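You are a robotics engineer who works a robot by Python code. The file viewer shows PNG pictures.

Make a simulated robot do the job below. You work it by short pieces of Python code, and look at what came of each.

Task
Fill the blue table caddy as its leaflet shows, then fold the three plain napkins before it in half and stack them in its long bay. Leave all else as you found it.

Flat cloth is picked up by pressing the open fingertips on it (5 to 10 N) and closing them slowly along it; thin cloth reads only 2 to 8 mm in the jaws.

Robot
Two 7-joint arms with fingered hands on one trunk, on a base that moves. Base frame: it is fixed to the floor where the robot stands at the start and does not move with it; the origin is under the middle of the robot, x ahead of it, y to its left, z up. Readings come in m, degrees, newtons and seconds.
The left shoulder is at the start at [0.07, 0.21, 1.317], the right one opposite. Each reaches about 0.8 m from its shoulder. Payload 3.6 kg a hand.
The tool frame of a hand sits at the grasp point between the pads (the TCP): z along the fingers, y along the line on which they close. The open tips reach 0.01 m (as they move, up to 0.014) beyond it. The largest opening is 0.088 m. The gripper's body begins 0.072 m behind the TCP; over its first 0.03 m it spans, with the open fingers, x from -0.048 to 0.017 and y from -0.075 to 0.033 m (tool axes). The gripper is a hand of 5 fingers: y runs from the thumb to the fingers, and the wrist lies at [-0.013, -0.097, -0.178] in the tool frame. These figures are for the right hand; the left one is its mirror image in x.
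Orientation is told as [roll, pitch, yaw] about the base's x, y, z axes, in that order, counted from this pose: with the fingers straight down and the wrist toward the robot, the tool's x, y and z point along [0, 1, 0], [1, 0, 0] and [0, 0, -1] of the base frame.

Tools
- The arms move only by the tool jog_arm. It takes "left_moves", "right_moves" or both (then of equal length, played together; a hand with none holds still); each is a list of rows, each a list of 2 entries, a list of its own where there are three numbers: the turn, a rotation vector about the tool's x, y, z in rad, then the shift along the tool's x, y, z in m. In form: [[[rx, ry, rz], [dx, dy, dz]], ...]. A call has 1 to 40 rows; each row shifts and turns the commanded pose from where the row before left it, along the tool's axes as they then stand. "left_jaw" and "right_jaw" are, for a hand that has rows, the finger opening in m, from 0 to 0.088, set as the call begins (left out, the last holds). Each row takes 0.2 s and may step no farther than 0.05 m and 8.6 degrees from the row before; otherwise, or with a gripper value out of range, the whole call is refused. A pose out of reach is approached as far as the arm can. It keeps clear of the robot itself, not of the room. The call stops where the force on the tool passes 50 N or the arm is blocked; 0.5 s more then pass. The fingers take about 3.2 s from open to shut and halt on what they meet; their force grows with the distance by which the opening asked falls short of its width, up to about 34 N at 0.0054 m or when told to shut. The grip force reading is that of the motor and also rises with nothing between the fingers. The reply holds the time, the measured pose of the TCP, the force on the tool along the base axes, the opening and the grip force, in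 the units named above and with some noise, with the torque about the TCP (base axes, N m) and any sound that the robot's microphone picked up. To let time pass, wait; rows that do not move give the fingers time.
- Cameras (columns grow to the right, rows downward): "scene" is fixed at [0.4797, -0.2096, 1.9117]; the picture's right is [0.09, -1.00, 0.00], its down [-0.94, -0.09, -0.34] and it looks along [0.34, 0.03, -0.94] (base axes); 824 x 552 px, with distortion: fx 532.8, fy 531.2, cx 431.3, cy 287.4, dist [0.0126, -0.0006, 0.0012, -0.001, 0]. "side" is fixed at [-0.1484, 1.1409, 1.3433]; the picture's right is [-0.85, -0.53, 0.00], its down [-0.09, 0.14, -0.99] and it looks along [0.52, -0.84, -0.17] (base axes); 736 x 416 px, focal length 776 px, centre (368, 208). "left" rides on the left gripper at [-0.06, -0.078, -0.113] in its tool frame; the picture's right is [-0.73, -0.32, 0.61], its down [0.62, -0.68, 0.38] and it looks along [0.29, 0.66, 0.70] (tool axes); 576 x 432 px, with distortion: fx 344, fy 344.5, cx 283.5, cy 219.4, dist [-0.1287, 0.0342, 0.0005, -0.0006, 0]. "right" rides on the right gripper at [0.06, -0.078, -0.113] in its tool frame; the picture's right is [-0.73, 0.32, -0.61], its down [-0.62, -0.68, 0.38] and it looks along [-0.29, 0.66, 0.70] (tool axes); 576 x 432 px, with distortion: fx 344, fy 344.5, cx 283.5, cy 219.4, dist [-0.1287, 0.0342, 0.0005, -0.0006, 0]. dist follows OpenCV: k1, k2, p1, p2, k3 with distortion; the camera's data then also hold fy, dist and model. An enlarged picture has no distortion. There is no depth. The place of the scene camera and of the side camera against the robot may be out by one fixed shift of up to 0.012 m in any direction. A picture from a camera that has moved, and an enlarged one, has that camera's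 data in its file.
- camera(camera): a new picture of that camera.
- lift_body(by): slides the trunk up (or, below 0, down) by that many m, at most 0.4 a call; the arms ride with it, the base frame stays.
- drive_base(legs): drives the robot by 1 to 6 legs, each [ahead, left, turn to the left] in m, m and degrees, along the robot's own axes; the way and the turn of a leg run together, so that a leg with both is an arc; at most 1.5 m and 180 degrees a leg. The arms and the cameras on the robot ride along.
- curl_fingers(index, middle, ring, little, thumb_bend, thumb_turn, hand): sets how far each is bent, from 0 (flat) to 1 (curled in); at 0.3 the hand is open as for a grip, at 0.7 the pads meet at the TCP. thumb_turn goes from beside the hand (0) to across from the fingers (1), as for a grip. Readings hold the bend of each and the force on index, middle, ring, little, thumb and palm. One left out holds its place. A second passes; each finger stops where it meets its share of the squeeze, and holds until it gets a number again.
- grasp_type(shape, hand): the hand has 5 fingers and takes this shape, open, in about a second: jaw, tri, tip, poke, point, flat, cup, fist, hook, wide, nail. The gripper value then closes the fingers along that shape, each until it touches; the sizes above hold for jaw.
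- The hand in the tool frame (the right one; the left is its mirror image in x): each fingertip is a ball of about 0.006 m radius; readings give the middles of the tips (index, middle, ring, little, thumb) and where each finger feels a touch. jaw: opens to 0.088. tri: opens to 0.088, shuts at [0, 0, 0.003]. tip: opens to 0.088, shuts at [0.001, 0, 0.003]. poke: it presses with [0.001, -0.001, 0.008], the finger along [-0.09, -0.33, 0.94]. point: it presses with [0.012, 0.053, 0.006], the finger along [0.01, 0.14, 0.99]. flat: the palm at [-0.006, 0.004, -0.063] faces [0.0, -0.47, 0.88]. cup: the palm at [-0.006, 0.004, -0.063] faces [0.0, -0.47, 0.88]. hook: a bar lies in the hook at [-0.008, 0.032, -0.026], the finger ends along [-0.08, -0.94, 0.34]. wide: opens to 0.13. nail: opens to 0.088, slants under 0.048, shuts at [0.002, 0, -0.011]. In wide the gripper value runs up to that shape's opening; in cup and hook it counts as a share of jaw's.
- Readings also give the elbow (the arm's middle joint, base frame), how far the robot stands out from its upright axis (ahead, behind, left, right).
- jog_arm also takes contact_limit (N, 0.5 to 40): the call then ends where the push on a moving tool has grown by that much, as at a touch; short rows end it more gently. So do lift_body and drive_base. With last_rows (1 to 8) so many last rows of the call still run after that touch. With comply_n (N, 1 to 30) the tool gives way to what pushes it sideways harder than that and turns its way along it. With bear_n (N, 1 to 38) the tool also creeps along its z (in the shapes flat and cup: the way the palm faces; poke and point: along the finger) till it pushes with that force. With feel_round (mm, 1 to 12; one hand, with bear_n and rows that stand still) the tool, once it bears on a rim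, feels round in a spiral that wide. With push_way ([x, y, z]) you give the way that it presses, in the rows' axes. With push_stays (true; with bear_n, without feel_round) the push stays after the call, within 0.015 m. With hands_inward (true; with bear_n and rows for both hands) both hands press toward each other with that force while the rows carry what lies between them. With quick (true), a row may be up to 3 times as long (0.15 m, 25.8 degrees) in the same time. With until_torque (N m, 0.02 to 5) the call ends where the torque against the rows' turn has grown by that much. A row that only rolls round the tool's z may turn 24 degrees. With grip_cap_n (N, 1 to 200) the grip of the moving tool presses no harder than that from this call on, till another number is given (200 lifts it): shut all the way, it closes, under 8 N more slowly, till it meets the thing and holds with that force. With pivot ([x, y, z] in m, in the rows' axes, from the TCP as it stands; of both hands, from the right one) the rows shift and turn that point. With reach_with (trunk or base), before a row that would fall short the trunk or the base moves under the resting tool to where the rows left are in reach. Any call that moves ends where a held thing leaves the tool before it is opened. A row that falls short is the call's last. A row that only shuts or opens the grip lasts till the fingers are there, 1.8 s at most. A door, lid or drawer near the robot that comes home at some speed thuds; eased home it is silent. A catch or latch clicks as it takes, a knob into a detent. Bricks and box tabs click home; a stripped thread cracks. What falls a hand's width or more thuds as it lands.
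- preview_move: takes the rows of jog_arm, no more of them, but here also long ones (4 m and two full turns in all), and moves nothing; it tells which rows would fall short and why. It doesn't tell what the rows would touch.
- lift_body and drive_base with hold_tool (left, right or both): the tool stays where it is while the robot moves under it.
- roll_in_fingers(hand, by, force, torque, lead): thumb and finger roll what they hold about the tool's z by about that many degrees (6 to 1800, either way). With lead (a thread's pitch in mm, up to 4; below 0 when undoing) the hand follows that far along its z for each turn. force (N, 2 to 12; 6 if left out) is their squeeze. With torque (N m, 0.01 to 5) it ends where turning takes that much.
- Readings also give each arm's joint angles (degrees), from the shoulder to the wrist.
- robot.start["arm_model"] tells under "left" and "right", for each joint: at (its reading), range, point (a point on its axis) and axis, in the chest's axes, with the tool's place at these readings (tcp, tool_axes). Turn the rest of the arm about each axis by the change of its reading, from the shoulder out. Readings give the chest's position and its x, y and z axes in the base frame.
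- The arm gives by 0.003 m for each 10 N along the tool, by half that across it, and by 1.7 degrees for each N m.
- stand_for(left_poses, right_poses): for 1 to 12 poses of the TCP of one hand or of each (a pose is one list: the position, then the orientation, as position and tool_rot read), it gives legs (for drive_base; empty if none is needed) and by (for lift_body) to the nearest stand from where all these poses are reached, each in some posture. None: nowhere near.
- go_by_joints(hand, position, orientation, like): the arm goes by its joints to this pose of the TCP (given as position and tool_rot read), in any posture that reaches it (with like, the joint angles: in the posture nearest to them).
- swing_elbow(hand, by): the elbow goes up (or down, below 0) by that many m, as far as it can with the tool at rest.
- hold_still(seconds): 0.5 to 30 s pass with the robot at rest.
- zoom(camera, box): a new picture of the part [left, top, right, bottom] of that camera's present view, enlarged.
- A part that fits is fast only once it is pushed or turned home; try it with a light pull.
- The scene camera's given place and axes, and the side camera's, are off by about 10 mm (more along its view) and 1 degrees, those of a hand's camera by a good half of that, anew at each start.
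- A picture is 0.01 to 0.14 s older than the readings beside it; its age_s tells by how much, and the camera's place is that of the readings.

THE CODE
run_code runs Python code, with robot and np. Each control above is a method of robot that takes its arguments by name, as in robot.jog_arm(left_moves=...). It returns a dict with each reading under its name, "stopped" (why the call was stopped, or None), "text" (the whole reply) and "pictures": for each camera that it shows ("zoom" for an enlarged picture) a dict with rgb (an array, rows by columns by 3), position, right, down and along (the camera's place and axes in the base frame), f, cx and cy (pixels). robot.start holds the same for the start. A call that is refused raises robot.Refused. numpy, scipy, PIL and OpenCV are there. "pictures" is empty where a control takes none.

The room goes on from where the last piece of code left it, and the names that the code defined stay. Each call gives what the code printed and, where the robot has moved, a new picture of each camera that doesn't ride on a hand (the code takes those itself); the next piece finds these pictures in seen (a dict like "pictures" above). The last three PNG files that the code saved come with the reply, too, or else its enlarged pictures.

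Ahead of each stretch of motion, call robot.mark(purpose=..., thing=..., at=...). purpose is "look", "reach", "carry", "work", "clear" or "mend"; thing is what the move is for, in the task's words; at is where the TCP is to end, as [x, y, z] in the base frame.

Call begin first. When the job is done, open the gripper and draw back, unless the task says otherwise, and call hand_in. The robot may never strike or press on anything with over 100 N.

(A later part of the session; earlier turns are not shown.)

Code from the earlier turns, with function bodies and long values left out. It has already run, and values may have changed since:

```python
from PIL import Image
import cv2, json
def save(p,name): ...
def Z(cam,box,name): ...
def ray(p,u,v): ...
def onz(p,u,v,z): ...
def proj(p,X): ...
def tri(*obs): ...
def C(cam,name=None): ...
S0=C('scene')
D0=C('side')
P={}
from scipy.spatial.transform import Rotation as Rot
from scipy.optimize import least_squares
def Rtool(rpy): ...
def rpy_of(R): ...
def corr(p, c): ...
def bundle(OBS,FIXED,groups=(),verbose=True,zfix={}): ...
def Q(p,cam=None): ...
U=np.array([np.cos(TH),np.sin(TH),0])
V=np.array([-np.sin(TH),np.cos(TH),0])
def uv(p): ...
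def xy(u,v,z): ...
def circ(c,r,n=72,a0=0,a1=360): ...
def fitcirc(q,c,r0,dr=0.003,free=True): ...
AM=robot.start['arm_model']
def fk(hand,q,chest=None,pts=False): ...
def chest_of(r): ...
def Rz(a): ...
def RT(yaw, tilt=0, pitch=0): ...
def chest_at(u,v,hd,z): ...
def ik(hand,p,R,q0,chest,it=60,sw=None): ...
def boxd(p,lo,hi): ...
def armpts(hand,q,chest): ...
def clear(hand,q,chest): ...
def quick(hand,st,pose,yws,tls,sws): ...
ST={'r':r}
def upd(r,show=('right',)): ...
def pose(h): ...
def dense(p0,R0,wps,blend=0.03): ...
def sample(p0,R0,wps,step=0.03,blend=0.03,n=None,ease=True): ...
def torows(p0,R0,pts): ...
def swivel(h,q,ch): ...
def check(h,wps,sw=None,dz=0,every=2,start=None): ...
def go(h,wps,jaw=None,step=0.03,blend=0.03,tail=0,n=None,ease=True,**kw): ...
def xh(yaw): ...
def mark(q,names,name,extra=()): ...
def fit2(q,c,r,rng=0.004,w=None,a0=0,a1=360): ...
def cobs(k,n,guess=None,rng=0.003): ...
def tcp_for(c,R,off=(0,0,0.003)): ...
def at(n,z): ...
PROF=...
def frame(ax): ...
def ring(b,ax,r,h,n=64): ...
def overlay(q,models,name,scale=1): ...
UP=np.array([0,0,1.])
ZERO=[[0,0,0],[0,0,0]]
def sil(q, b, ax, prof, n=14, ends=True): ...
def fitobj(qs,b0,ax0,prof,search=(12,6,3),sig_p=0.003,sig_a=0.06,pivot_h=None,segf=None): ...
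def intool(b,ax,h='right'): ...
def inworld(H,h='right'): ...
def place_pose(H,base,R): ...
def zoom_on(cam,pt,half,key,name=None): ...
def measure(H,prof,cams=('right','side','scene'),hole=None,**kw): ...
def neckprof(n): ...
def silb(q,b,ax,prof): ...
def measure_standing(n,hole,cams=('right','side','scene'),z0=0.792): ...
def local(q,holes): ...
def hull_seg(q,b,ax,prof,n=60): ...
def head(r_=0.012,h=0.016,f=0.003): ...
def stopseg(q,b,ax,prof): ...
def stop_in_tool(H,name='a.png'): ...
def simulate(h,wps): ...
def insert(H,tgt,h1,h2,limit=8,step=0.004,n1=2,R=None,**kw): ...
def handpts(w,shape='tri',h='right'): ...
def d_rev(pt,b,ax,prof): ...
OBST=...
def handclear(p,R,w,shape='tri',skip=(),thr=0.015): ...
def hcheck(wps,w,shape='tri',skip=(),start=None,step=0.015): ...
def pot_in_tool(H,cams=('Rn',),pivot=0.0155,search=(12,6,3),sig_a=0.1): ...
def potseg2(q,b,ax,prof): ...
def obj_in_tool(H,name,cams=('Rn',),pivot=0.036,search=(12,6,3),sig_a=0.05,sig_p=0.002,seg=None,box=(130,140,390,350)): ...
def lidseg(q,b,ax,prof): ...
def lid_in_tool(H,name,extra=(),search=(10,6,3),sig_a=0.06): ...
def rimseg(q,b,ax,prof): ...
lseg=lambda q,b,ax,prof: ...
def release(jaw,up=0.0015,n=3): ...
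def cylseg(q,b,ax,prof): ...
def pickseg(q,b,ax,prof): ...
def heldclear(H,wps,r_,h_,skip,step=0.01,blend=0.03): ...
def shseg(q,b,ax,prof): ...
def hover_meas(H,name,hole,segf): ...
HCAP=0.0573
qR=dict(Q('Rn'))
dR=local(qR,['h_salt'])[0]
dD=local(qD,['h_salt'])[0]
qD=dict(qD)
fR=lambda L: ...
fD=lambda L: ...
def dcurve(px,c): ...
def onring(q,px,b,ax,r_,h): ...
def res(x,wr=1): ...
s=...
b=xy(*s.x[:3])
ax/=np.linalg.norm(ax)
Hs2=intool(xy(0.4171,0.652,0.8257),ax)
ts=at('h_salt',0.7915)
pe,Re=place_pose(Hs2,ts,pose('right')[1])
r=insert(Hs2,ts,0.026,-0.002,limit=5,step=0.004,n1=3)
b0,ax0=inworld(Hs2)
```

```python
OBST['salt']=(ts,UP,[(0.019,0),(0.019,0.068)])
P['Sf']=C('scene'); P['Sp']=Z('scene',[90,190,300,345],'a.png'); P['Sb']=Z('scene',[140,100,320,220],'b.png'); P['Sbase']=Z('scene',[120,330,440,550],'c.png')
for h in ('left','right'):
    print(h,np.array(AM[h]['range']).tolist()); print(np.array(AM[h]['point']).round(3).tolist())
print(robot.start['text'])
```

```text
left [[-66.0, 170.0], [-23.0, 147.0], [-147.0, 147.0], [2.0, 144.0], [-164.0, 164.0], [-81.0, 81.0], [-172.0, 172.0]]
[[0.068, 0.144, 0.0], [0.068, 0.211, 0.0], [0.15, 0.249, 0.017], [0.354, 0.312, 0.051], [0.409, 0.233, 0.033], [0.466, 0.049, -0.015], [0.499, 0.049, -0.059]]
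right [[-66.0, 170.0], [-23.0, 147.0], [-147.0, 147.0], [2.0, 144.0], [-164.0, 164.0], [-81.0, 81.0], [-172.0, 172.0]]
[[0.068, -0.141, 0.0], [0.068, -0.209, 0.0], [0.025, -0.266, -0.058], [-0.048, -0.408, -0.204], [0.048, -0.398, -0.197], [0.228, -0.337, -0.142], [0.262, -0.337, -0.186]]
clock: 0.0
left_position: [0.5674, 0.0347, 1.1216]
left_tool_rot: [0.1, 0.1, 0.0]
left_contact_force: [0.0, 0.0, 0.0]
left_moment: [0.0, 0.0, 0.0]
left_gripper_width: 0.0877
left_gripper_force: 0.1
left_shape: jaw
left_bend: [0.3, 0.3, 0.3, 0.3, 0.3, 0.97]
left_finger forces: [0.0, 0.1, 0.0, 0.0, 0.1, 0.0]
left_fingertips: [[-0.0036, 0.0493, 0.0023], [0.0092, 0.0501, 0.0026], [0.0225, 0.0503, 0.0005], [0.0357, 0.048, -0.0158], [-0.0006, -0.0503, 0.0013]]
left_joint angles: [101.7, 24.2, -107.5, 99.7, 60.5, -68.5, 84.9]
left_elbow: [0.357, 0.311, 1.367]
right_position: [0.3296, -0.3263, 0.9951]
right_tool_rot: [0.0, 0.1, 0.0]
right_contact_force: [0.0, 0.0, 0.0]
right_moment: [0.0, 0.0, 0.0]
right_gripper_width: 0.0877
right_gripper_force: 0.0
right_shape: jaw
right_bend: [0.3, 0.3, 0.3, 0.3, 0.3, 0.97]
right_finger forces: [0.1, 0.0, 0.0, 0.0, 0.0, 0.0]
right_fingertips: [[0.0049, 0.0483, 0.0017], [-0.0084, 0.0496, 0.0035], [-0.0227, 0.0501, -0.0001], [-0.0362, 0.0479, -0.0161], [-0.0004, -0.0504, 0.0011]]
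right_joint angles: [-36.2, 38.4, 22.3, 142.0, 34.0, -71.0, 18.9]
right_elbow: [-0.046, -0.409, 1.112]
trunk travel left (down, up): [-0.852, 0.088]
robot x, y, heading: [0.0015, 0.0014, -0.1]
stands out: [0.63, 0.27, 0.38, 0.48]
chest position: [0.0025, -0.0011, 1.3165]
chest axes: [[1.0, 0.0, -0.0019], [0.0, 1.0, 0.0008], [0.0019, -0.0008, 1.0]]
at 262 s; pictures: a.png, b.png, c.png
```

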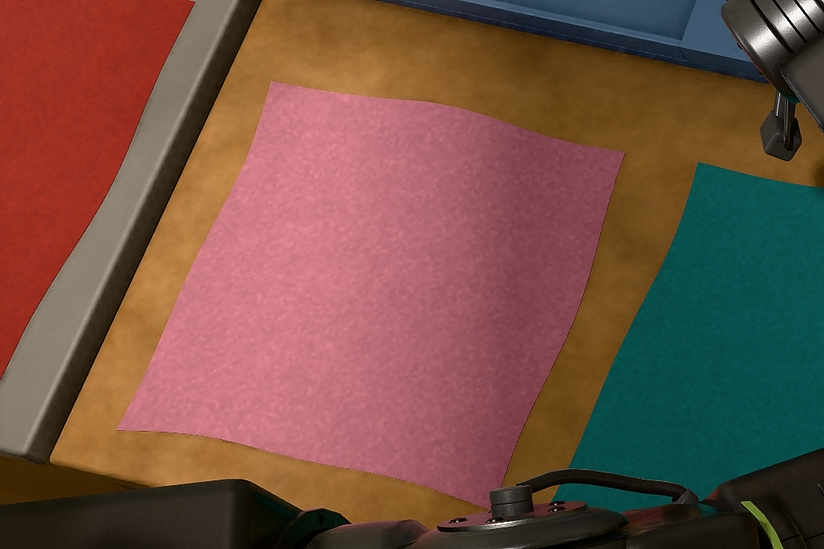

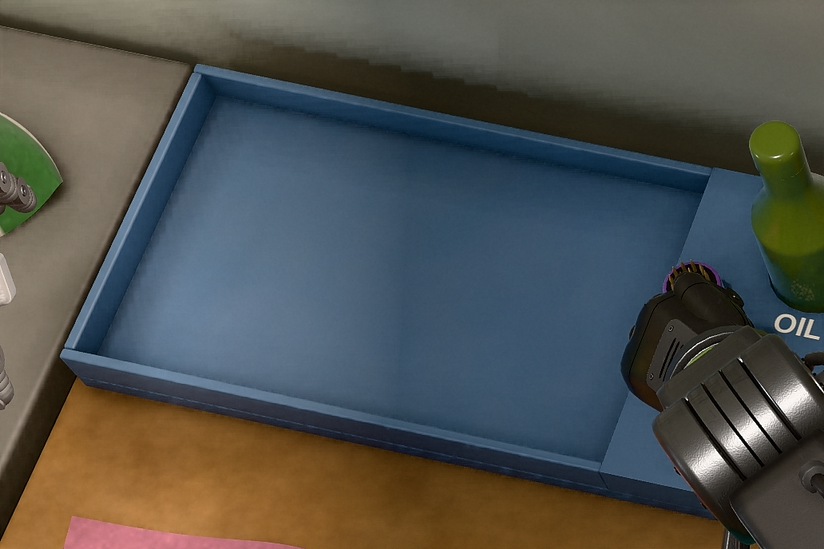

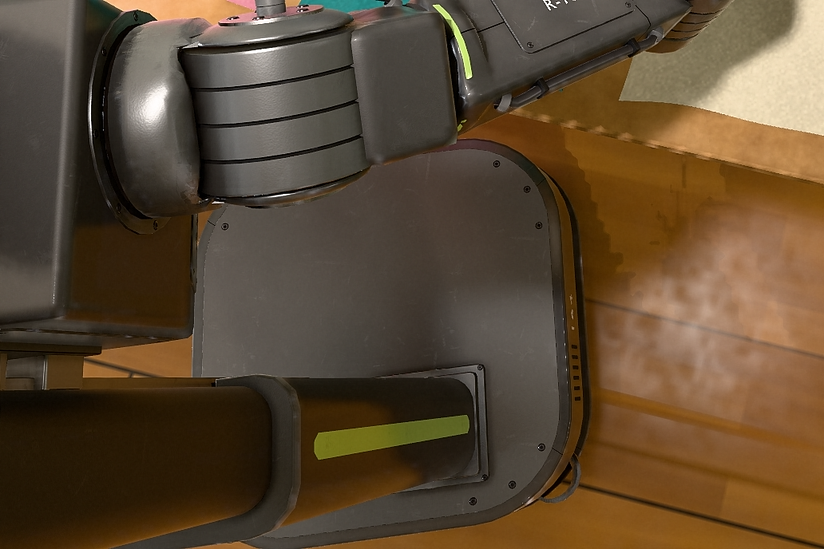

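```python
q=Q('Sp')
for n,px in dict(FL=(271,81),FR=(625,153),NL=(117,430),NR=(494,510)).items(): print(n,uv(onz(q,*px,0.781)))
q=Q('Sb')
for n,px,z in [('FLi',(207,74),.812),('FRi',(709,177),.812),('NLi',(74,349),.812),('NRi',(602,463),.812),('FLo',(196,64),.812),('NLo',(61,356),.812),('FLf',(216,96),.792),('NLf',(103,350),.792)]: print(n,uv(onz(q,*px,z)))
q=Q('Sbase'); rx,ry,hd=ST['r']['robot x, y, heading']; Rb=Rz(hd)
for z in (0.15,0.2,0.25,0.3):
    print(z,[(Rb.T@(onz(q,*px,z)-[rx,ry,0]))[:2].round(3).tolist() for px in [(465,146),(555,300),(200,300),(400,538),(530,170)]])
print([(Rb.T@(onz(q,*px,0.03)-[rx,ry,0]))[:2].round(3).tolist() for px in [(590,350),(575,210),(580,470)]])
P['Dleg']=C('side'); 
Image.fromarray(cv2.resize(D0['rgb'],None,fx=1.6,fy=1.6,interpolation=cv2.INTER_CUBIC)).save('a.png'); Image.fromarray(cv2.resize(S0['rgb'],None,fx=1.5,fy=1.5,interpolation=cv2.INTER_CUBIC)).save('b.png')
```

```text
FL [0.2831 1.0027 0.781 ]
FR [0.2864 0.7522 0.781 ]
NL [0.0306 1.0001 0.781 ]
NR [0.0353 0.75   0.781 ]
FLi [0.5407 1.0166 0.812 ]
FRi [0.5397 0.7292 0.812 ]
NLi [0.3629 1.0193 0.812 ]
NRi [0.3616 0.7292 0.812 ]
FLo [0.5455 1.0249 0.812 ]
NLo [0.3574 1.0242 0.812 ]
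FLf [0.5405 1.0203 0.792 ]
NLf [0.3751 1.0182 0.792 ]
0.15 [[0.229, -0.087], [0.019, -0.193], [0.075, 0.256], [-0.232, 0.01], [0.187, -0.171]]
0.2 [[0.219, -0.098], [0.016, -0.201], [0.07, 0.235], [-0.229, -0.003], [0.179, -0.179]]
0.25 [[0.21, -0.109], [0.012, -0.208], [0.065, 0.215], [-0.225, -0.017], [0.171, -0.188]]
0.3 [[0.201, -0.12], [0.009, -0.216], [0.06, 0.194], [-0.221, -0.03], [0.162, -0.196]]
[[-0.043, -0.217], [0.143, -0.209], [-0.19, -0.193]]
at 262 s; pictures: a.png, b.png
```

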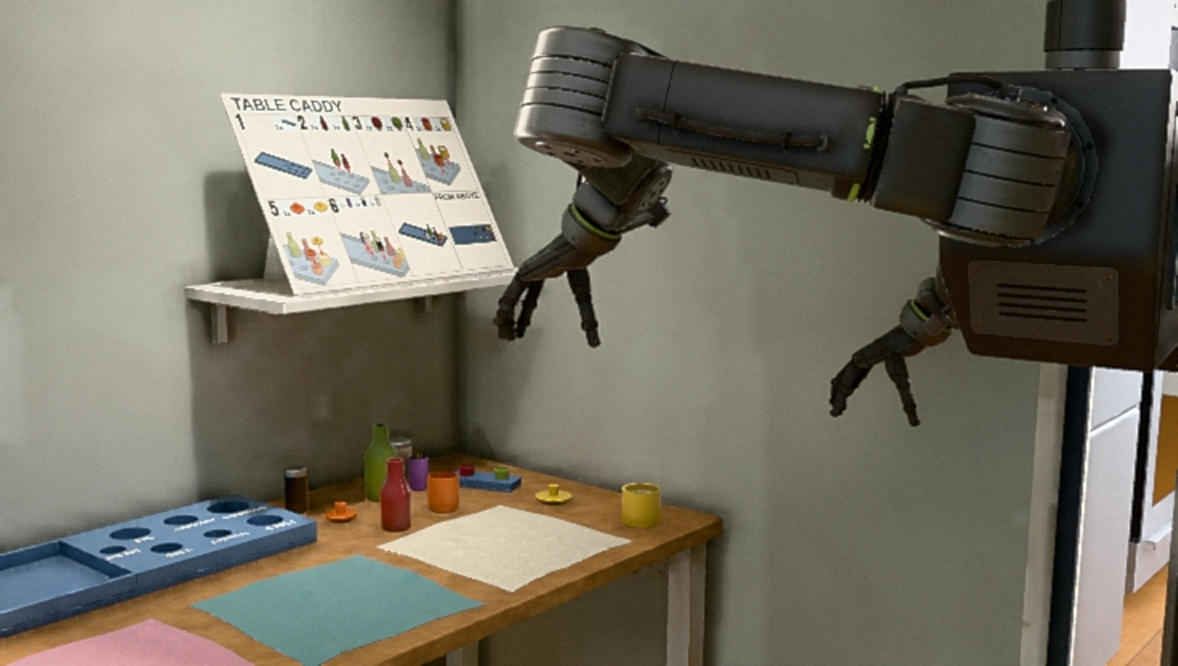

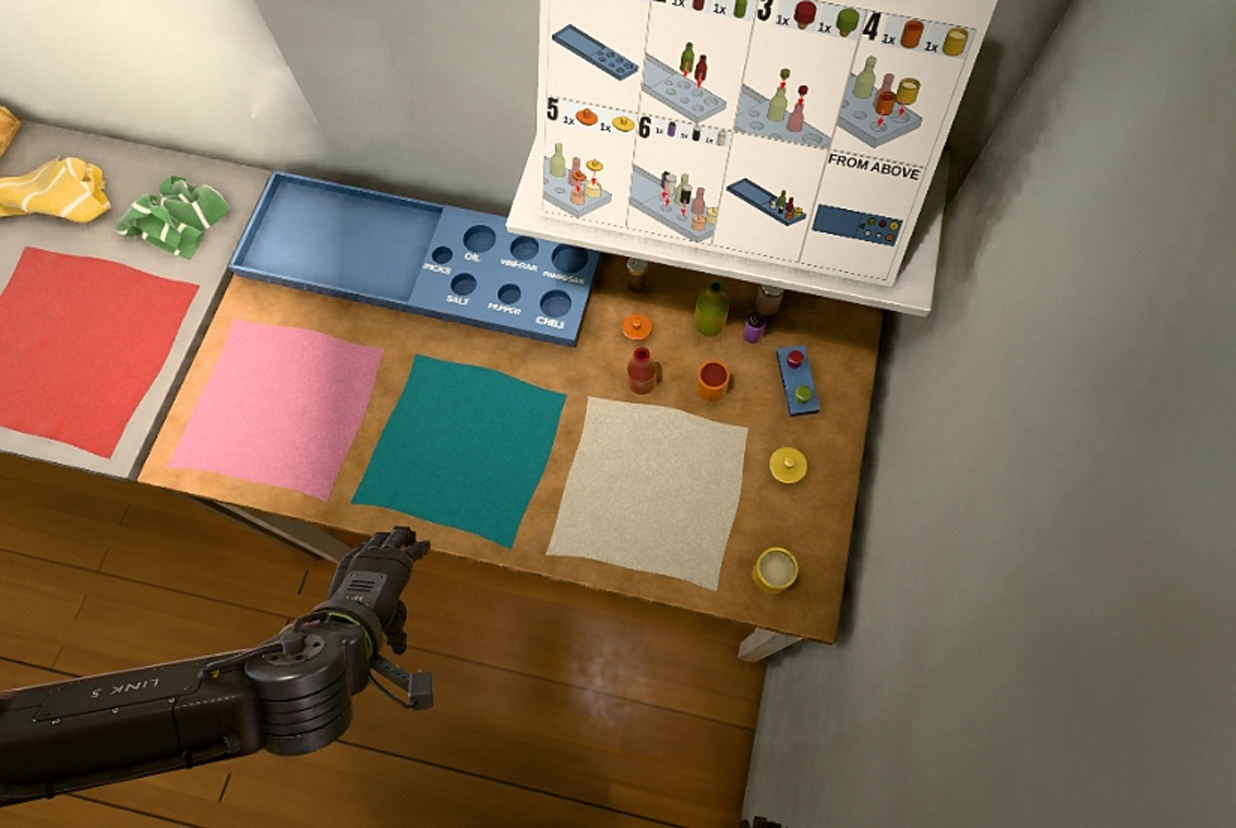

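```python
NAP=dict(pink=((0.159,0.8765),-0.8),teal=((0.159,0.586),-3.0),white=((0.159,0.2955),-1.0))
HW=0.098
def pair(u,v,z,pitch=0,yaw=0,hw=None):
    hw=HW if hw is None else hw
    c=xy(u,v,z); d=xh(yaw)*hw; R=RT(yaw,0,pitch)
    return dict(left=(c+d,R),right=(c-d,R))
def evalstand(u,v,hd,z,poses,sw=60,show=True):
    ch=chest_at(u,v,hd,z); out=[]
    for n,pp in poses:
        s=n.ljust(7)
        for h in ('left','right'):
            q,e=ik(h,*pp[h],[0,55,0,100,25,-50,0],ch,sw=sw); el=uv(fk(h,q,ch,True)[2][3])
            s+=' | %s e%.3f %s el%s'%(h[0],e,q.round().astype(int).tolist(),el.round(2).tolist())
        print(s)
poses=[('pink',pair(0.159,0.8765,0.79)),('pinkup',pair(0.2,0.8765,0.95,10)),('teal',pair(0.159,0.586,0.79)),('tealup',pair(0.2,0.65,0.95,10)),('bay0',pair(0.515,0.8735,0.90,30)),('bay1',pair(0.42,0.8735,0.81,35))]
for st in [(-0.22,0.75,5,1.2),(-0.235,0.80,0,1.2),(-0.216,0.709,8,1.18)]:
    print(st); evalstand(*st,poses)
```

```text
(-0.22, 0.75, 5, 1.2)
pink    | l e0.000 [4, 49, -41, 125, 10, -67, 52] el[-0.15, 1.19, 0.99] | r e0.091 [43, 23, -90, 115, 6, -81, 94] el[0.07, 0.47, 0.99]
pinkup  | l e0.007 [21, 53, -35, 139, 22, -81, 53] el[-0.1, 1.21, 1.02] | r e0.245 [54, 22, -76, 137, 13, -81, 86] el[0.12, 0.48, 1.03]
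teal    | l e0.068 [47, 6, -95, 102, 10, -81, 92] el[0.05, 0.99, 0.99] | r e0.000 [-27, 43, -4, 128, 13, -60, 38] el[-0.19, 0.33, 0.99]
tealup  | l e0.186 [55, 17, -78, 129, 13, -81, 81] el[0.07, 1.05, 1.03] | r e0.019 [2, 55, -19, 144, 17, -81, 56] el[-0.08, 0.3, 1.02]
bay0    | l e0.000 [55, 22, -59, 59, 6, -30, 54] el[0.07, 1.08, 1.04] | r e0.000 [58, 7, -68, 55, -9, -50, 77] el[0.13, 0.56, 1.05]
bay1    | l e0.000 [35, 30, -57, 76, -29, -31, 83] el[-0.01, 1.11, 0.98] | r e0.000 [44, 12, -76, 69, -30, -59, 95] el[0.09, 0.53, 0.99]
(-0.235, 0.8, 0, 1.2)
pink    | l e0.000 [10, 48, -50, 125, 5, -72, 63] el[-0.11, 1.22, 0.99] | r e0.047 [40, 27, -86, 115, 6, -81, 86] el[0.02, 0.48, 0.98]
pinkup  | l e0.050 [26, 51, -43, 140, 17, -81, 60] el[-0.05, 1.24, 1.02] | r e0.176 [52, 26, -73, 134, 13, -81, 79] el[0.06, 0.48, 1.03]
teal    | l e0.069 [48, 1, -94, 94, 11, -81, 94] el[0.06, 0.99, 0.99] | r e0.000 [-19, 45, -4, 121, 23, -58, 28] el[-0.21, 0.38, 0.98]
tealup  | l e0.204 [57, 13, -78, 124, 13, -81, 84] el[0.09, 1.05, 1.04] | r e0.000 [4, 55, -15, 139, 25, -78, 47] el[-0.13, 0.34, 1.02]
bay0    | l e0.000 [54, 23, -59, 60, 1, -35, 60] el[0.08, 1.11, 1.04] | r e0.000 [60, 3, -68, 47, -8, -41, 73] el[0.11, 0.6, 1.06]
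bay1    | l e0.000 [35, 29, -58, 76, -30, -37, 86] el[0.0, 1.14, 0.98] | r e0.000 [45, 12, -74, 66, -30, -51, 93] el[0.05, 0.55, 0.99]
(-0.216, 0.709, 8, 1.18)
pink    | l e0.000 [1, 49, -32, 125, 17, -65, 43] el[-0.18, 1.15, 0.97] | r e0.135 [46, 18, -91, 116, 10, -81, 98] el[0.1, 0.47, 0.97]
pinkup  | l e0.000 [20, 54, -27, 138, 30, -79, 46] el[-0.12, 1.18, 1.01] | r e0.306 [58, 18, -74, 139, 18, -81, 90] el[0.15, 0.48, 1.03]
teal    | l e0.076 [48, 11, -93, 110, 10, -81, 88] el[0.04, 0.99, 0.97] | r e0.000 [-27, 46, -9, 135, 8, -67, 48] el[-0.16, 0.29, 0.97]
tealup  | l e0.180 [56, 21, -74, 134, 17, -81, 77] el[0.06, 1.04, 1.02] | r e0.062 [13, 55, -28, 144, 17, -81, 64] el[-0.02, 0.28, 1.01]
bay0    | l e0.000 [57, 23, -58, 58, 15, -28, 45] el[0.06, 1.06, 1.03] | r e0.000 [60, 6, -68, 56, -8, -56, 77] el[0.15, 0.54, 1.04]
bay1    | l e0.000 [36, 31, -54, 77, -22, -27, 75] el[-0.03, 1.09, 0.97] | r e0.000 [46, 11, -76, 71, -27, -65, 93] el[0.11, 0.51, 0.97]
at 262 s; pictures: none, as the robot has not moved
```

```python
def PS(vn): return [('pick',pair(0.159,vn,0.79)),('up10',pair(0.22,vn,0.94,10)),('up25',pair(0.25,vn,0.94,25))]
bay=[('bay0',pair(0.515,0.8735,0.90,30)),('bay1',pair(0.42,0.8735,0.81,35))]
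for sw in (60,80):
  for st in [(-0.245,0.8735,0,1.20),(-0.245,0.8735,0,1.25)]:
    print(st,sw); evalstand(*st,PS(0.8765)+bay,sw=sw)
print('white')
for st in [(-0.28,0.42,0,1.25),(-0.28,0.50,-15,1.25),(-0.33,0.42,0,1.25)]:
    print(st); evalstand(*st,PS(0.2955),sw=65)
```

```text
(-0.245, 0.8735, 0, 1.2) 60
pick    | l e0.000 [30, 40, -72, 120, 5, -80, 75] el[-0.04, 1.26, 0.98] | r e0.000 [30, 39, -72, 120, 5, -81, 76] el[-0.04, 0.49, 0.98]
up10    | l e0.082 [43, 39, -61, 131, 14, -81, 68] el[0.01, 1.26, 1.02] | r e0.085 [43, 38, -62, 131, 14, -81, 69] el[0.01, 0.49, 1.02]
up25    | l e0.017 [38, 39, -64, 128, -6, -81, 71] el[-0.01, 1.26, 1.01] | r e0.020 [39, 39, -65, 128, -6, -81, 71] el[-0.01, 0.49, 1.01]
bay0    | l e0.000 [58, 12, -64, 51, -4, -37, 67] el[0.09, 1.12, 1.05] | r e0.000 [58, 13, -63, 52, -4, -37, 67] el[0.09, 0.62, 1.05]
bay1    | l e0.000 [41, 21, -67, 70, -31, -44, 90] el[0.03, 1.17, 0.98] | r e0.000 [41, 21, -67, 70, -31, -43, 90] el[0.03, 0.58, 0.98]
(-0.245, 0.8735, 0, 1.25) 60
pick    | l e0.000 [27, 38, -74, 112, 0, -73, 77] el[-0.05, 1.25, 1.02] | r e0.000 [27, 37, -75, 112, 0, -73, 78] el[-0.05, 0.5, 1.02]
up10    | l e0.034 [38, 39, -65, 126, 7, -81, 70] el[-0.01, 1.26, 1.06] | r e0.036 [38, 38, -65, 125, 7, -81, 70] el[-0.01, 0.49, 1.06]
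up25    | l e0.000 [34, 39, -67, 122, -13, -77, 75] el[-0.03, 1.26, 1.04] | r e0.000 [35, 38, -68, 122, -13, -78, 75] el[-0.02, 0.49, 1.05]
bay0    | l e0.000 [57, 7, -65, 39, -13, -29, 76] el[0.09, 1.1, 1.09] | r e0.000 [57, 8, -65, 39, -13, -29, 76] el[0.09, 0.65, 1.09]
bay1    | l e0.000 [40, 15, -68, 57, -42, -38, 102] el[0.02, 1.14, 1.02] | r e0.000 [40, 16, -68, 57, -42, -38, 102] el[0.02, 0.61, 1.02]
(-0.245, 0.8735, 0, 1.2) 80
pick    | l e0.000 [52, 41, -97, 120, 11, -78, 93] el[0.02, 1.27, 1.04] | r e0.000 [52, 41, -97, 120, 11, -78, 93] el[0.02, 0.49, 1.04]
up10    | l e0.043 [66, 44, -86, 130, 22, -81, 86] el[0.04, 1.28, 1.1] | r e0.046 [66, 43, -86, 130, 21, -81, 86] el[0.05, 0.48, 1.1]
up25    | l e0.023 [61, 43, -89, 128, 0, -81, 89] el[0.04, 1.27, 1.08] | r e0.026 [62, 43, -90, 128, 0, -81, 90] el[0.04, 0.48, 1.08]
bay0    | l e0.000 [67, 15, -84, 51, 2, -37, 82] el[0.1, 1.13, 1.08] | r e0.000 [67, 15, -84, 52, 2, -37, 82] el[0.1, 0.61, 1.08]
bay1    | l e0.000 [53, 23, -88, 70, -24, -49, 104] el[0.06, 1.18, 1.02] | r e0.000 [53, 23, -88, 70, -25, -49, 104] el[0.06, 0.57, 1.02]
(-0.245, 0.8735, 0, 1.25) 80
pick    | l e0.000 [47, 39, -98, 112, 5, -72, 95] el[0.01, 1.25, 1.07] | r e0.000 [48, 38, -99, 112, 5, -73, 95] el[0.01, 0.5, 1.07]
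up10    | l e0.012 [60, 43, -89, 126, 14, -81, 88] el[0.03, 1.27, 1.13] | r e0.015 [60, 42, -90, 125, 14, -81, 88] el[0.04, 0.48, 1.13]
up25    | l e0.000 [56, 42, -92, 122, -7, -80, 93] el[0.03, 1.27, 1.11] | r e0.000 [57, 41, -93, 122, -7, -81, 93] el[0.03, 0.48, 1.11]
bay0    | l e0.000 [63, 9, -85, 39, -6, -30, 90] el[0.1, 1.1, 1.11] | r e0.000 [63, 9, -85, 39, -6, -30, 90] el[0.1, 0.64, 1.11]
bay1    | l e0.000 [49, 17, -89, 57, -33, -44, 114] el[0.05, 1.15, 1.05] | r e0.000 [49, 18, -88, 57, -33, -44, 114] el[0.05, 0.6, 1.05]
white
(-0.28, 0.42, 0, 1.25)
pick    | l e0.000 [46, 15, -92, 93, 8, -78, 90] el[0.0, 0.68, 1.04] | r e0.000 [10, 47, -45, 109, 10, -57, 56] el[-0.15, -0.0, 1.03]
up10    | l e0.058 [56, 17, -82, 106, 11, -81, 82] el[0.04, 0.69, 1.08] | r e0.000 [23, 53, -41, 122, 18, -68, 55] el[-0.11, -0.02, 1.07]
up25    | l e0.024 [53, 17, -85, 103, -8, -81, 85] el[0.03, 0.69, 1.07] | r e0.000 [19, 51, -42, 119, -2, -56, 64] el[-0.13, -0.02, 1.06]
(-0.28, 0.5, -15, 1.25)
pick    | l e0.024 [45, 17, -90, 93, 9, -81, 100] el[0.06, 0.69, 1.04] | r e0.000 [26, 41, -55, 95, 23, -49, 38] el[-0.2, 0.07, 1.04]
up10    | l e0.122 [55, 21, -80, 108, 11, -81, 90] el[0.1, 0.7, 1.09] | r e0.000 [40, 45, -53, 106, 29, -58, 41] el[-0.16, 0.04, 1.08]
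up25    | l e0.098 [52, 20, -83, 104, -8, -81, 91] el[0.09, 0.7, 1.07] | r e0.000 [36, 44, -54, 104, 10, -43, 51] el[-0.17, 0.05, 1.07]
(-0.33, 0.42, 0, 1.25)
pick    | l e0.000 [47, 13, -87, 83, 11, -71, 84] el[-0.04, 0.67, 1.04] | r e0.000 [20, 44, -49, 99, 15, -55, 53] el[-0.16, 0.01, 1.04]
up10    | l e0.009 [57, 15, -79, 95, 13, -81, 77] el[-0.0, 0.68, 1.09] | r e0.000 [33, 49, -47, 111, 22, -65, 52] el[-0.13, -0.01, 1.08]
up25    | l e0.000 [54, 15, -81, 92, -6, -77, 83] el[-0.01, 0.68, 1.08] | r e0.000 [29, 48, -47, 108, 1, -52, 62] el[-0.14, -0.0, 1.07]
at 262 s; pictures: none, as the robot has not moved
```

```python
def ev(h,pp,ch,sw):
    q,e=ik(h,*pp[h],[20,40,-50,100,10,-60,50],ch,sw=sw); el=uv(fk(h,q,ch,True)[2][3]); return q,e,el
for z in (1.22,1.28):
  for ub in (-0.26,-0.33):
    for sw in (20,35,50,70):
        ch=chest_at(ub,0.8735,0,z)
        print('centred z',z,'u',ub,'sw',sw,[ (n,round(e,3),q[[1,3,5]].round().astype(int).tolist(),el.round(2).tolist()) for n,pp in PS(0.8765) for q,e,el in [ev('right',pp,ch,sw)]])
print()
for st in [(-0.33,0.40,0,1.28),(-0.36,0.36,0,1.28),(-0.33,0.42,8,1.28)]:
    ch=chest_at(*st)
    for h,sw in (('right',20),('right',35),('left',50),('left',75)):
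        print(st,h,sw,[ (n,round(e,3),q[[1,3,5]].round().astype(int).tolist(),el.round(2).tolist()) for n,pp in PS(0.2955) for q,e,el in [ev(h,pp,ch,sw)]])
```

```text
centred z 1.22 u -0.26 sw 20 [('pick', np.float64(0.0), [17, 114, -75], [-0.17, 0.59, 0.92]), ('up10', np.float64(0.067), [13, 126, -81], [-0.09, 0.61, 0.93]), ('up25', np.float64(0.0), [15, 123, -72], [-0.12, 0.6, 0.93])]
centred z 1.22 u -0.26 sw 35 [('pick', np.float64(0.0), [27, 114, -77], [-0.13, 0.54, 0.94]), ('up10', np.float64(0.071), [24, 126, -81], [-0.06, 0.56, 0.96]), ('up25', np.float64(0.0), [25, 123, -75], [-0.08, 0.55, 0.95])]
centred z 1.22 u -0.26 sw 50 [('pick', np.float64(0.0), [34, 114, -77], [-0.09, 0.51, 0.97]), ('up10', np.float64(0.064), [33, 126, -81], [-0.03, 0.52, 1.0]), ('up25', np.float64(0.0), [33, 123, -78], [-0.05, 0.51, 0.99])]
centred z 1.22 u -0.26 sw 70 [('pick', np.float64(0.0), [39, 114, -76], [-0.03, 0.49, 1.03]), ('up10', np.float64(0.039), [41, 125, -81], [0.01, 0.49, 1.07]), ('up25', np.float64(0.0), [41, 123, -81], [0.0, 0.49, 1.06])]
centred z 1.22 u -0.33 sw 20 [('pick', np.float64(0.0), [12, 101, -72], [-0.18, 0.61, 0.93]), ('up10', np.float64(0.026), [10, 110, -81], [-0.12, 0.62, 0.95]), ('up25', np.float64(0.0), [11, 108, -66], [-0.14, 0.62, 0.94])]
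centred z 1.22 u -0.33 sw 35 [('pick', np.float64(0.0), [22, 101, -73], [-0.15, 0.57, 0.95]), ('up10', np.float64(0.025), [20, 110, -81], [-0.09, 0.58, 0.98]), ('up25', np.float64(0.0), [21, 108, -69], [-0.11, 0.57, 0.97])]
centred z 1.22 u -0.33 sw 50 [('pick', np.float64(0.0), [29, 101, -72], [-0.12, 0.54, 0.98]), ('up10', np.float64(0.013), [29, 110, -81], [-0.07, 0.54, 1.02]), ('up25', np.float64(0.0), [29, 108, -70], [-0.09, 0.54, 1.0])]
centred z 1.22 u -0.33 sw 70 [('pick', np.float64(0.0), [35, 101, -69], [-0.07, 0.51, 1.03]), ('up10', np.float64(0.0), [36, 110, -78], [-0.04, 0.51, 1.08]), ('up25', np.float64(0.0), [36, 108, -71], [-0.05, 0.51, 1.07])]
centred z 1.28 u -0.26 sw 20 [('pick', np.float64(0.0), [17, 104, -64], [-0.17, 0.59, 0.98]), ('up10', np.float64(0.0), [15, 119, -79], [-0.12, 0.6, 0.99]), ('up25', np.float64(0.0), [15, 115, -61], [-0.14, 0.6, 0.98])]
centred z 1.28 u -0.26 sw 35 [('pick', np.float64(0.0), [25, 104, -66], [-0.14, 0.55, 1.0]), ('up10', np.float64(0.0), [25, 119, -81], [-0.09, 0.55, 1.01]), ('up25', np.float64(0.0), [25, 115, -66], [-0.11, 0.55, 1.01])]
centred z 1.28 u -0.26 sw 50 [('pick', np.float64(0.0), [32, 104, -67], [-0.09, 0.52, 1.02]), ('up10', np.float64(0.002), [33, 119, -81], [-0.05, 0.52, 1.05]), ('up25', np.float64(0.0), [33, 115, -70], [-0.07, 0.52, 1.04])]
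centred z 1.28 u -0.26 sw 70 [('pick', np.float64(0.0), [36, 104, -68], [-0.03, 0.51, 1.07]), ('up10', np.float64(0.0), [40, 119, -80], [-0.0, 0.49, 1.11]), ('up25', np.float64(0.0), [39, 115, -74], [-0.01, 0.49, 1.1])]
centred z 1.28 u -0.33 sw 20 [('pick', np.float64(0.0), [12, 91, -61], [-0.19, 0.62, 0.98]), ('up10', np.float64(0.0), [11, 104, -75], [-0.14, 0.62, 1.0]), ('up25', np.float64(0.0), [11, 101, -56], [-0.16, 0.62, 0.99])]
centred z 1.28 u -0.33 sw 35 [('pick', np.float64(0.0), [20, 91, -62], [-0.16, 0.58, 1.0]), ('up10', np.float64(0.0), [20, 104, -75], [-0.12, 0.58, 1.02]), ('up25', np.float64(0.0), [20, 101, -60], [-0.13, 0.58, 1.02])]
centred z 1.28 u -0.33 sw 50 [('pick', np.float64(0.0), [26, 91, -62], [-0.13, 0.55, 1.03]), ('up10', np.float64(0.0), [28, 104, -74], [-0.09, 0.54, 1.06]), ('up25', np.float64(0.0), [28, 101, -62], [-0.1, 0.54, 1.05])]
centred z 1.28 u -0.33 sw 70 [('pick', np.float64(0.0), [31, 91, -61], [-0.08, 0.53, 1.07]), ('up10', np.float64(0.0), [35, 104, -72], [-0.05, 0.51, 1.12]), ('up25', np.float64(0.0), [34, 101, -65], [-0.06, 0.52, 1.1])]

(-0.33, 0.4, 0, 1.28) right 20 [('pick', np.float64(0.0), [14, 94, -57], [-0.22, 0.12, 0.98]), ('up10', np.float64(0.0), [16, 108, -71], [-0.17, 0.11, 1.0]), ('up25', np.float64(0.0), [15, 104, -50], [-0.19, 0.11, 0.99])]
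(-0.33, 0.4, 0, 1.28) right 35 [('pick', np.float64(0.0), [24, 94, -56], [-0.21, 0.08, 1.0]), ('up10', np.float64(0.0), [27, 108, -69], [-0.16, 0.06, 1.02]), ('up25', np.float64(0.0), [26, 104, -50], [-0.18, 0.06, 1.01])]
(-0.33, 0.4, 0, 1.28) left 50 [('pick', np.float64(0.0), [13, 80, -67], [-0.08, 0.65, 1.03]), ('up10', np.float64(0.0), [14, 94, -80], [-0.04, 0.66, 1.07]), ('up25', np.float64(0.0), [14, 91, -70], [-0.06, 0.66, 1.06])]
(-0.33, 0.4, 0, 1.28) left 75 [('pick', np.float64(0.0), [14, 80, -65], [-0.03, 0.66, 1.08]), ('up10', np.float64(0.0), [19, 94, -77], [0.0, 0.68, 1.14]), ('up25', np.float64(0.0), [18, 91, -73], [-0.01, 0.68, 1.12])]
(-0.36, 0.36, 0, 1.28) right 20 [('pick', np.float64(0.0), [12, 87, -57], [-0.22, 0.09, 0.99]), ('up10', np.float64(0.0), [13, 100, -70], [-0.17, 0.09, 1.01]), ('up25', np.float64(0.0), [13, 97, -50], [-0.18, 0.09, 1.0])]
(-0.36, 0.36, 0, 1.28) right 35 [('pick', np.float64(0.0), [21, 87, -57], [-0.2, 0.05, 1.0]), ('up10', np.float64(0.0), [23, 100, -69], [-0.15, 0.04, 1.03]), ('up25', np.float64(0.0), [23, 97, -51], [-0.17, 0.04, 1.02])]
(-0.36, 0.36, 0, 1.28) left 50 [('pick', np.float64(0.0), [16, 78, -62], [-0.12, 0.63, 1.03]), ('up10', np.float64(0.0), [18, 92, -74], [-0.08, 0.64, 1.07]), ('up25', np.float64(0.0), [18, 89, -64], [-0.09, 0.64, 1.06])]
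(-0.36, 0.36, 0, 1.28) left 75 [('pick', np.float64(0.0), [19, 78, -60], [-0.07, 0.64, 1.08]), ('up10', np.float64(0.0), [23, 92, -71], [-0.04, 0.67, 1.14]), ('up25', np.float64(0.0), [22, 89, -66], [-0.04, 0.66, 1.12])]
(-0.33, 0.42, 8, 1.28) right 20 [('pick', np.float64(0.0), [14, 99, -56], [-0.23, 0.15, 0.98]), ('up10', np.float64(0.0), [18, 113, -71], [-0.17, 0.13, 0.99]), ('up25', np.float64(0.0), [16, 110, -49], [-0.19, 0.14, 0.99])]
(-0.33, 0.42, 8, 1.28) right 35 [('pick', np.float64(0.0), [25, 99, -55], [-0.22, 0.1, 1.0]), ('up10', np.float64(0.0), [30, 113, -68], [-0.17, 0.08, 1.02]), ('up25', np.float64(0.0), [28, 110, -48], [-0.18, 0.08, 1.01])]
(-0.33, 0.42, 8, 1.28) left 50 [('pick', np.float64(0.0), [1, 69, -64], [-0.09, 0.64, 1.04]), ('up10', np.float64(0.0), [2, 83, -76], [-0.06, 0.66, 1.08]), ('up25', np.float64(0.0), [2, 80, -67], [-0.07, 0.65, 1.07])]
(-0.33, 0.42, 8, 1.28) left 75 [('pick', np.float64(0.0), [1, 69, -61], [-0.05, 0.65, 1.09]), ('up10', np.float64(0.0), [5, 83, -73], [-0.02, 0.67, 1.14]), ('up25', np.float64(0.0), [4, 80, -69], [-0.03, 0.67, 1.13])]
at 262 s; pictures: none, as the robot has not moved
```

```python
def topdown(q,u0,u1,v0,v1,z=0.781,res=0.0005):
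    uu=np.arange(u1,u0,-res); vv=np.arange(v1,v0,-res)
    G=xy(0,0,z)[None,None]+uu[:,None,None]*U+vv[None,:,None]*V
    px=proj(q,G.reshape(-1,3)).reshape(len(uu),len(vv),2).astype(np.float32)
    return cv2.remap(q['rgb'],px[...,0],px[...,1],cv2.INTER_CUBIC),uu,vv
im,uu,vv=topdown(Q('Sp'),0.0,0.32,0.72,1.04,res=0.0004)
for u_ in np.arange(0.0,0.33,0.025): cv2.line(im,(0,int((0.32-u_)/0.0004)),(20,int((0.32-u_)/0.0004)),(255,255,255),1)
Image.fromarray(im).save('a.png')
pink=(im[...,2].astype(int)-im[...,1]*0.75>15)&(im[...,0]>90)
for v_ in np.arange(0.76,1.0,0.0125):
    j=np.argmin(abs(vv-v_)); idx=np.where(pink[:,j])[0]; idx=idx[(uu[idx]<0.31)&(uu[idx]>0.01)]
    print('%.4f far %.4f near %.4f mid %.4f len %.4f'%(v_,uu[idx[0]],uu[idx[-1]],(uu[idx[0]]+uu[idx[-1]])/2,uu[idx[0]]-uu[idx[-1]]))
print([k for k in P])
```

```text
0.7600 far 0.2864 near 0.0232 mid 0.1548 len 0.2632
0.7725 far 0.2856 near 0.0196 mid 0.1526 len 0.2660
0.7850 far 0.2852 near 0.0116 mid 0.1484 len 0.2736
0.7975 far 0.2856 near 0.0408 mid 0.1632 len 0.2448
0.8100 far 0.2864 near 0.0412 mid 0.1638 len 0.2452
0.8225 far 0.2876 near 0.0412 mid 0.1644 len 0.2464
0.8350 far 0.2892 near 0.0412 mid 0.1652 len 0.2480
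0.8475 far 0.2908 near 0.0404 mid 0.1656 len 0.2504
0.8600 far 0.2920 near 0.0396 mid 0.1658 len 0.2524
0.8725 far 0.2924 near 0.0392 mid 0.1658 len 0.2532
0.8850 far 0.2924 near 0.0392 mid 0.1658 len 0.2532
0.8975 far 0.2920 near 0.0396 mid 0.1658 len 0.2524
0.9100 far 0.2900 near 0.0400 mid 0.1650 len 0.2500
0.9225 far 0.2884 near 0.0404 mid 0.1644 len 0.2480
0.9350 far 0.2868 near 0.0404 mid 0.1636 len 0.2464
0.9475 far 0.2856 near 0.0396 mid 0.1626 len 0.2460
0.9600 far 0.2848 near 0.0384 mid 0.1616 len 0.2464
0.9725 far 0.2840 near 0.0364 mid 0.1602 len 0.2476
0.9850 far 0.2836 near 0.0340 mid 0.1588 len 0.2496
0.9975 far 0.2832 near 0.0316 mid 0.1574 len 0.2516
['L1', 'L2', 'L3', 'R1', 'R2', 'S1', 'S2', 'S3', 'S4', 'S5', 'S6', 'D1', 'D2', 'D3', 'D4', 'D5', 'S7', 'D6', 'S0', 'D0', 'R0', 'L0', 'D7', 'S8', 'S9', 'D8', 'D9', 'D10', 'D11', 'D12', 'S10', 'D13', 'R3', 'L4', 'R4', 'R5', 'R6', 'R7', 'R8', 'R9', 'R10', 'R11', 'R12', 'S11', 'Ra', 'Rb', 'Rc', 'Sx', 'Dx', 'Rx', 'Rs0', 'Rs1', 'Ry', 'Rm', 'Dm', 'Sm', 'Rn', 'Rf', 'Sf', 'Df', 'Rl1', 'Sl1', 'Do', 'So', 'Sp', 'Sb', 'Sbase', 'Dleg']
at 262 s; pictures: a.png
```

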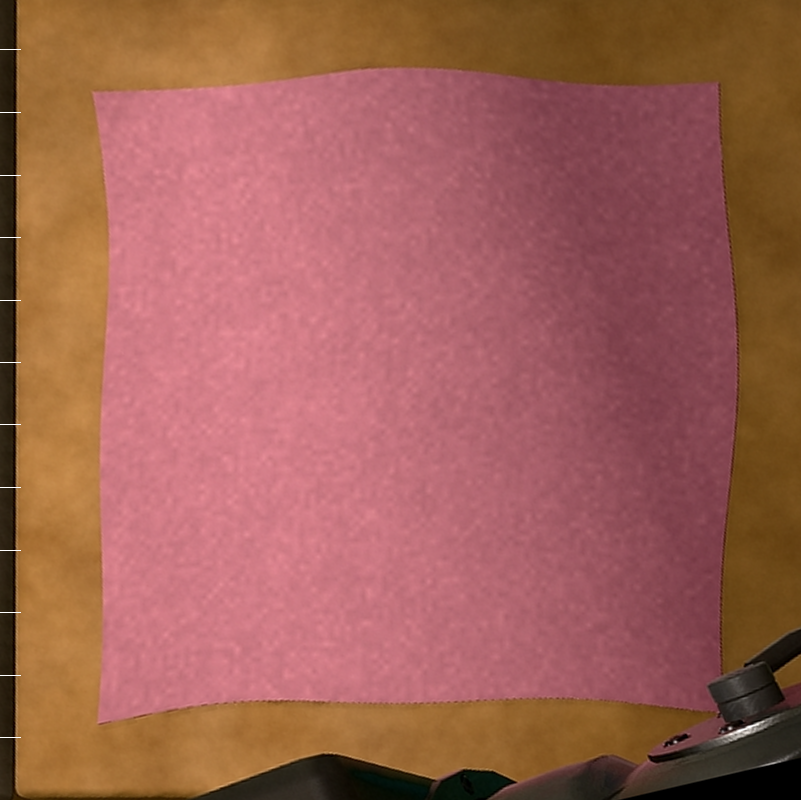

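```python
BOTH=('left','right')
def rows2(W,step=0.03,blend=0.03,n=None,ease=True,start=None):
    st=start or {h:pose(h) for h in BOTH}
    if n is None: n=max(len(sample(*st[h],W[h],step,blend,None,ease)) for h in BOTH)
    pts={h:sample(*st[h],W[h],step,blend,n,ease) for h in BOTH}
    return {h:torows(*st[h],pts[h]) for h in BOTH},pts
def W2(prs): return {h:[pp[h] for pp in prs] for h in BOTH}
def go2(W,jaw=None,step=0.03,blend=0.03,n=None,ease=True,tail=0,**kw):
    rows,pts=rows2(W,step,blend,n,ease); a={h+'_moves':rows[h]+[ZERO]*tail for h in BOTH}
    if jaw is not None: a.update(left_jaw=jaw,right_jaw=jaw)
    r=upd(robot.jog_arm(**a,**kw),BOTH); ch=chest_of(r)
    for h in BOTH:
        p,R=pose(h); print('  ',h,'err mm',((uv(p)-uv(W[h][-1][0]))*1000).round(1),'deg %.1f'%np.degrees(Rot.from_matrix(R.T@W[h][-1][1]).magnitude()),'sw %.0f'%swivel(h,r[h+'_joint angles'],ch))
    print('   chest',uv(ch[0]))
    return r
def sim2(W,ch=None,q0=None,start=None,every=4,step=0.03):
    ch=ch or chest_of(ST['r']); q=dict(q0 or {h:ST['r'][h+'_joint angles'] for h in BOTH}); rows,pts=rows2(W,step,start=start)
    for i in range(len(pts['left'])):
        s='%2d'%i; A={}
        for h in BOTH:
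            q[h],e=ik(h,*pts[h][i],q[h],ch); A[h]=armpts(h,q[h],ch); c=clear(h,q[h],ch)
            s+=' | %s %s e%.3f %s sw%.0f wall%.2f sh%.2f'%(h[0],uv(pts[h][i][0]).round(2).tolist(),e,q[h].round().astype(int).tolist(),swivel(h,q[h],ch),c['wall'][0],c['shelf'][0])
        gap=min(np.linalg.norm(a[1]-b[1])-a[2]-b[2] for a in A['left'] for b in A['right'])
        if i%every==0 or i==len(pts['left'])-1: print(s,'gap%.3f'%gap)
    return q
def preview2(W,**k):
    rows,_=rows2(W,**k); print(robot.preview_move(left_moves=rows['left'],right_moves=rows['right'])['text'])
def leg_to(u,v,hd):
    rx,ry,h0=ST['r']['robot x, y, heading']; d=xy(u,v,0)[:2]-[rx,ry]; dh=hd-7.7-h0; a=np.radians(dh)
    dl=(Rz(-h0)@np.r_[d,0])[:2]
    if abs(a)>1e-4:
        A=np.array([[np.sin(a),-(1-np.cos(a))],[1-np.cos(a),np.sin(a)]])/a; dl=np.linalg.solve(A,dl)
    return [float(dl[0]),float(dl[1]),float(dh)]
p0,R0=pose('right')
wr=[(p0+0.035*xh(74)+[0,0,0.038],RT(72,-30)),(xy(0.325,0.69,0.89),RT(48,-15,8))]
print([ (uv(p).round(3).tolist(),c) for p,R in sample(p0,R0,wr,0.008) for c in [handclear(p,R,0.052,'tri',thr=0.014)] if c])
qr=simulate('right',wr); print(qr, handclear(*wr[-1],0.088,'jaw',thr=0.03))
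stT=(-0.275,0.60,-2,1.265); chT=chest_at(*stT)
q0={'left':ST['r']['left_joint angles'],'right':qr[3]}
st={h:fk(h,q0[h],chT) for h in BOTH}; print({h:uv(st[h][0]) for h in BOTH})
hovT=pair(0.160,0.586,0.81,0,-3.2)
qT=sim2(W2([pair(0.160,0.586,0.85,0,-3.2),hovT]),chT,q0,st,every=2)
print(leg_to(*stT[:3]))
```

```text
[([0.405, 0.658, 0.844], {'salt': (7, 'thumb')}), ([0.402, 0.659, 0.848], {'salt': (8, 'thumb')}), ([0.397, 0.66, 0.853], {'salt': (9, 'middle')}), ([0.392, 0.662, 0.859], {'salt': (11, 'middle')}), ([0.387, 0.663, 0.865], {'salt': (14, 'middle')})]
(np.float64(0.074), np.float64(47.17370198547177), np.float64(9.409582688881643e-06), array([ 16.,  40., -24., 122.,  26., -71.,   6.])) {}
{'left': array([0.2879, 0.6178, 1.0729]), 'right': array([0.2208, 0.379 , 0.9755])}
 0 | l [0.28, 0.62, 1.07] e0.000 [101, 25, -108, 101, 60, -68, 86] sw107 wall0.29 sh0.14 | r [0.22, 0.38, 0.97] e0.000 [16, 39, -24, 122, 25, -72, 7] sw46 wall0.15 sh0.15 gap0.154
 2 | l [0.26, 0.63, 1.03] e0.000 [98, 27, -111, 107, 53, -68, 92] sw107 wall0.31 sh0.15 | r [0.21, 0.4, 0.95] e0.000 [13, 34, -26, 122, 17, -74, 14] sw42 wall0.17 sh0.16 gap0.133
 4 | l [0.24, 0.65, 0.98] e0.000 [94, 29, -115, 111, 44, -67, 98] sw107 wall0.33 sh0.17 | r [0.19, 0.43, 0.92] e0.000 [10, 29, -28, 121, 9, -76, 21] sw36 wall0.20 sh0.18 gap0.101
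 6 | l [0.21, 0.66, 0.93] e0.000 [88, 31, -119, 114, 35, -67, 103] sw107 wall0.36 sh0.21 | r [0.18, 0.45, 0.89] e0.000 [7, 23, -30, 119, 2, -78, 28] sw29 wall0.22 sh0.20 gap0.066
 8 | l [0.19, 0.67, 0.89] e0.000 [83, 32, -122, 115, 26, -67, 108] sw107 wall0.39 sh0.25 | r [0.16, 0.48, 0.86] e0.000 [4, 18, -32, 116, -5, -78, 34] sw22 wall0.25 sh0.22 gap0.036
10 | l [0.17, 0.68, 0.84] e0.000 [76, 32, -125, 112, 18, -66, 112] sw107 wall0.41 sh0.29 | r [0.15, 0.49, 0.83] e0.000 [1, 15, -33, 111, -9, -74, 39] sw19 wall0.27 sh0.24 gap0.026
12 | l [0.17, 0.68, 0.81] e0.000 [73, 30, -126, 107, 15, -64, 114] sw107 wall0.41 sh0.29 | r [0.15, 0.49, 0.81] e0.000 [1, 15, -33, 108, -9, -71, 40] sw19 wall0.27 sh0.25 gap0.026
[-0.07300186933651014, -0.09828990380735426, -22.1]
at 262 s; pictures: none, as the robot has not moved
```

```python
robot.mark(purpose='clear',thing='salt shaker',at=wr[-1][0].tolist())
r=release(0.052,0.001,n=4)
r=go('right',wr,step=0.022,blend=0.025)
zoom_on('side',xy(0.45,0.6,0.85),52,'Dm','a.png')
if not r['stopped']:
    robot.mark(purpose='reach',thing='teal napkin',at=hovT['right'][0].tolist())
    r=upd(robot.grasp_type(shape='jaw',hand='right'))
    r=upd(robot.lift_body(by=round(1.265-chest_of(r)[0][2],3)),BOTH)
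    r=upd(robot.drive_base(legs=[leg_to(*stT[:3])]),BOTH)
    print(r['robot x, y, heading'],uv(chest_of(r)[0]))
```

```text
right uvz [0.407  0.6577 0.8409] rot [-31.3, -1.2, 66.4] F [-0.1, 2.1, -0.1] w 0.0525 g 0.0 q [23.0, 46.6, -31.9, 101.4, 41.0, -48.7, -30.9] elbow [0.094 0.374 0.987]
["right joints allow a turn about the tool's z of: [90.0, -190.0]"]
right uvz [0.3251 0.6905 0.8906] rot [-14.9, -7.8, 42.3] F [0.2, 1.1, -0.1] w 0.0522 g 0.0 q [15.5, 40.3, -23.6, 122.6, 26.4, -70.7, 6.4] elbow [0.068 0.389 0.956]
["right joints allow a turn about the tool's z of: [60.0, -220.0]"]
  err mm [0.1 0.5 0.6] deg 0.3 sw 47 shelf (np.float64(0.115), 'wrist') chest z 1.1812
right uvz [0.3249 0.6901 0.8909] rot [-14.9, -7.8, 42.3] F [0.3, 1.2, 0.0] w 0.081 g 0.0 q [15.5, 40.4, -23.5, 122.7, 26.5, -70.8, 6.4] elbow [0.068 0.388 0.956]
left uvz [0.2999 0.9372 1.07  ] rot [0.1, 0.2, 12.5] F [0.0, 0.4, -0.7] w 0.0877 g 0.1 q [101.8, 24.3, -107.7, 100.0, 60.5, -68.5, 85.1] elbow [0.008 1.123 1.317]
right uvz [0.3248 0.69   0.9741] rot [-14.9, -7.8, 42.3] F [0.4, 1.2, -0.4] w 0.082 g 0.1 q [15.2, 40.2, -23.3, 122.6, 26.4, -70.8, 6.1] elbow [0.067 0.389 1.039]
left uvz [0.2925 0.6173 1.0717] rot [0.2, 0.1, -9.6] F [1.1, 0.8, -0.3] w 0.0877 g 0.2 q [102.0, 24.3, -107.6, 100.0, 60.6, -68.6, 85.0] elbow [0.092 0.901 1.317]
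right uvz [0.2224 0.3789 0.9749] rot [-14.9, -7.9, 20.2] F [0.7, 1.3, -0.2] w 0.082 g 0.0 q [15.3, 40.2, -23.3, 122.7, 26.4, -70.8, 6.1] elbow [-0.129  0.198  1.039]
[0.4, 0.1763, -9.9] [-0.2723  0.6     1.2655]
at 270 s; pictures: scene, side, a.png
```

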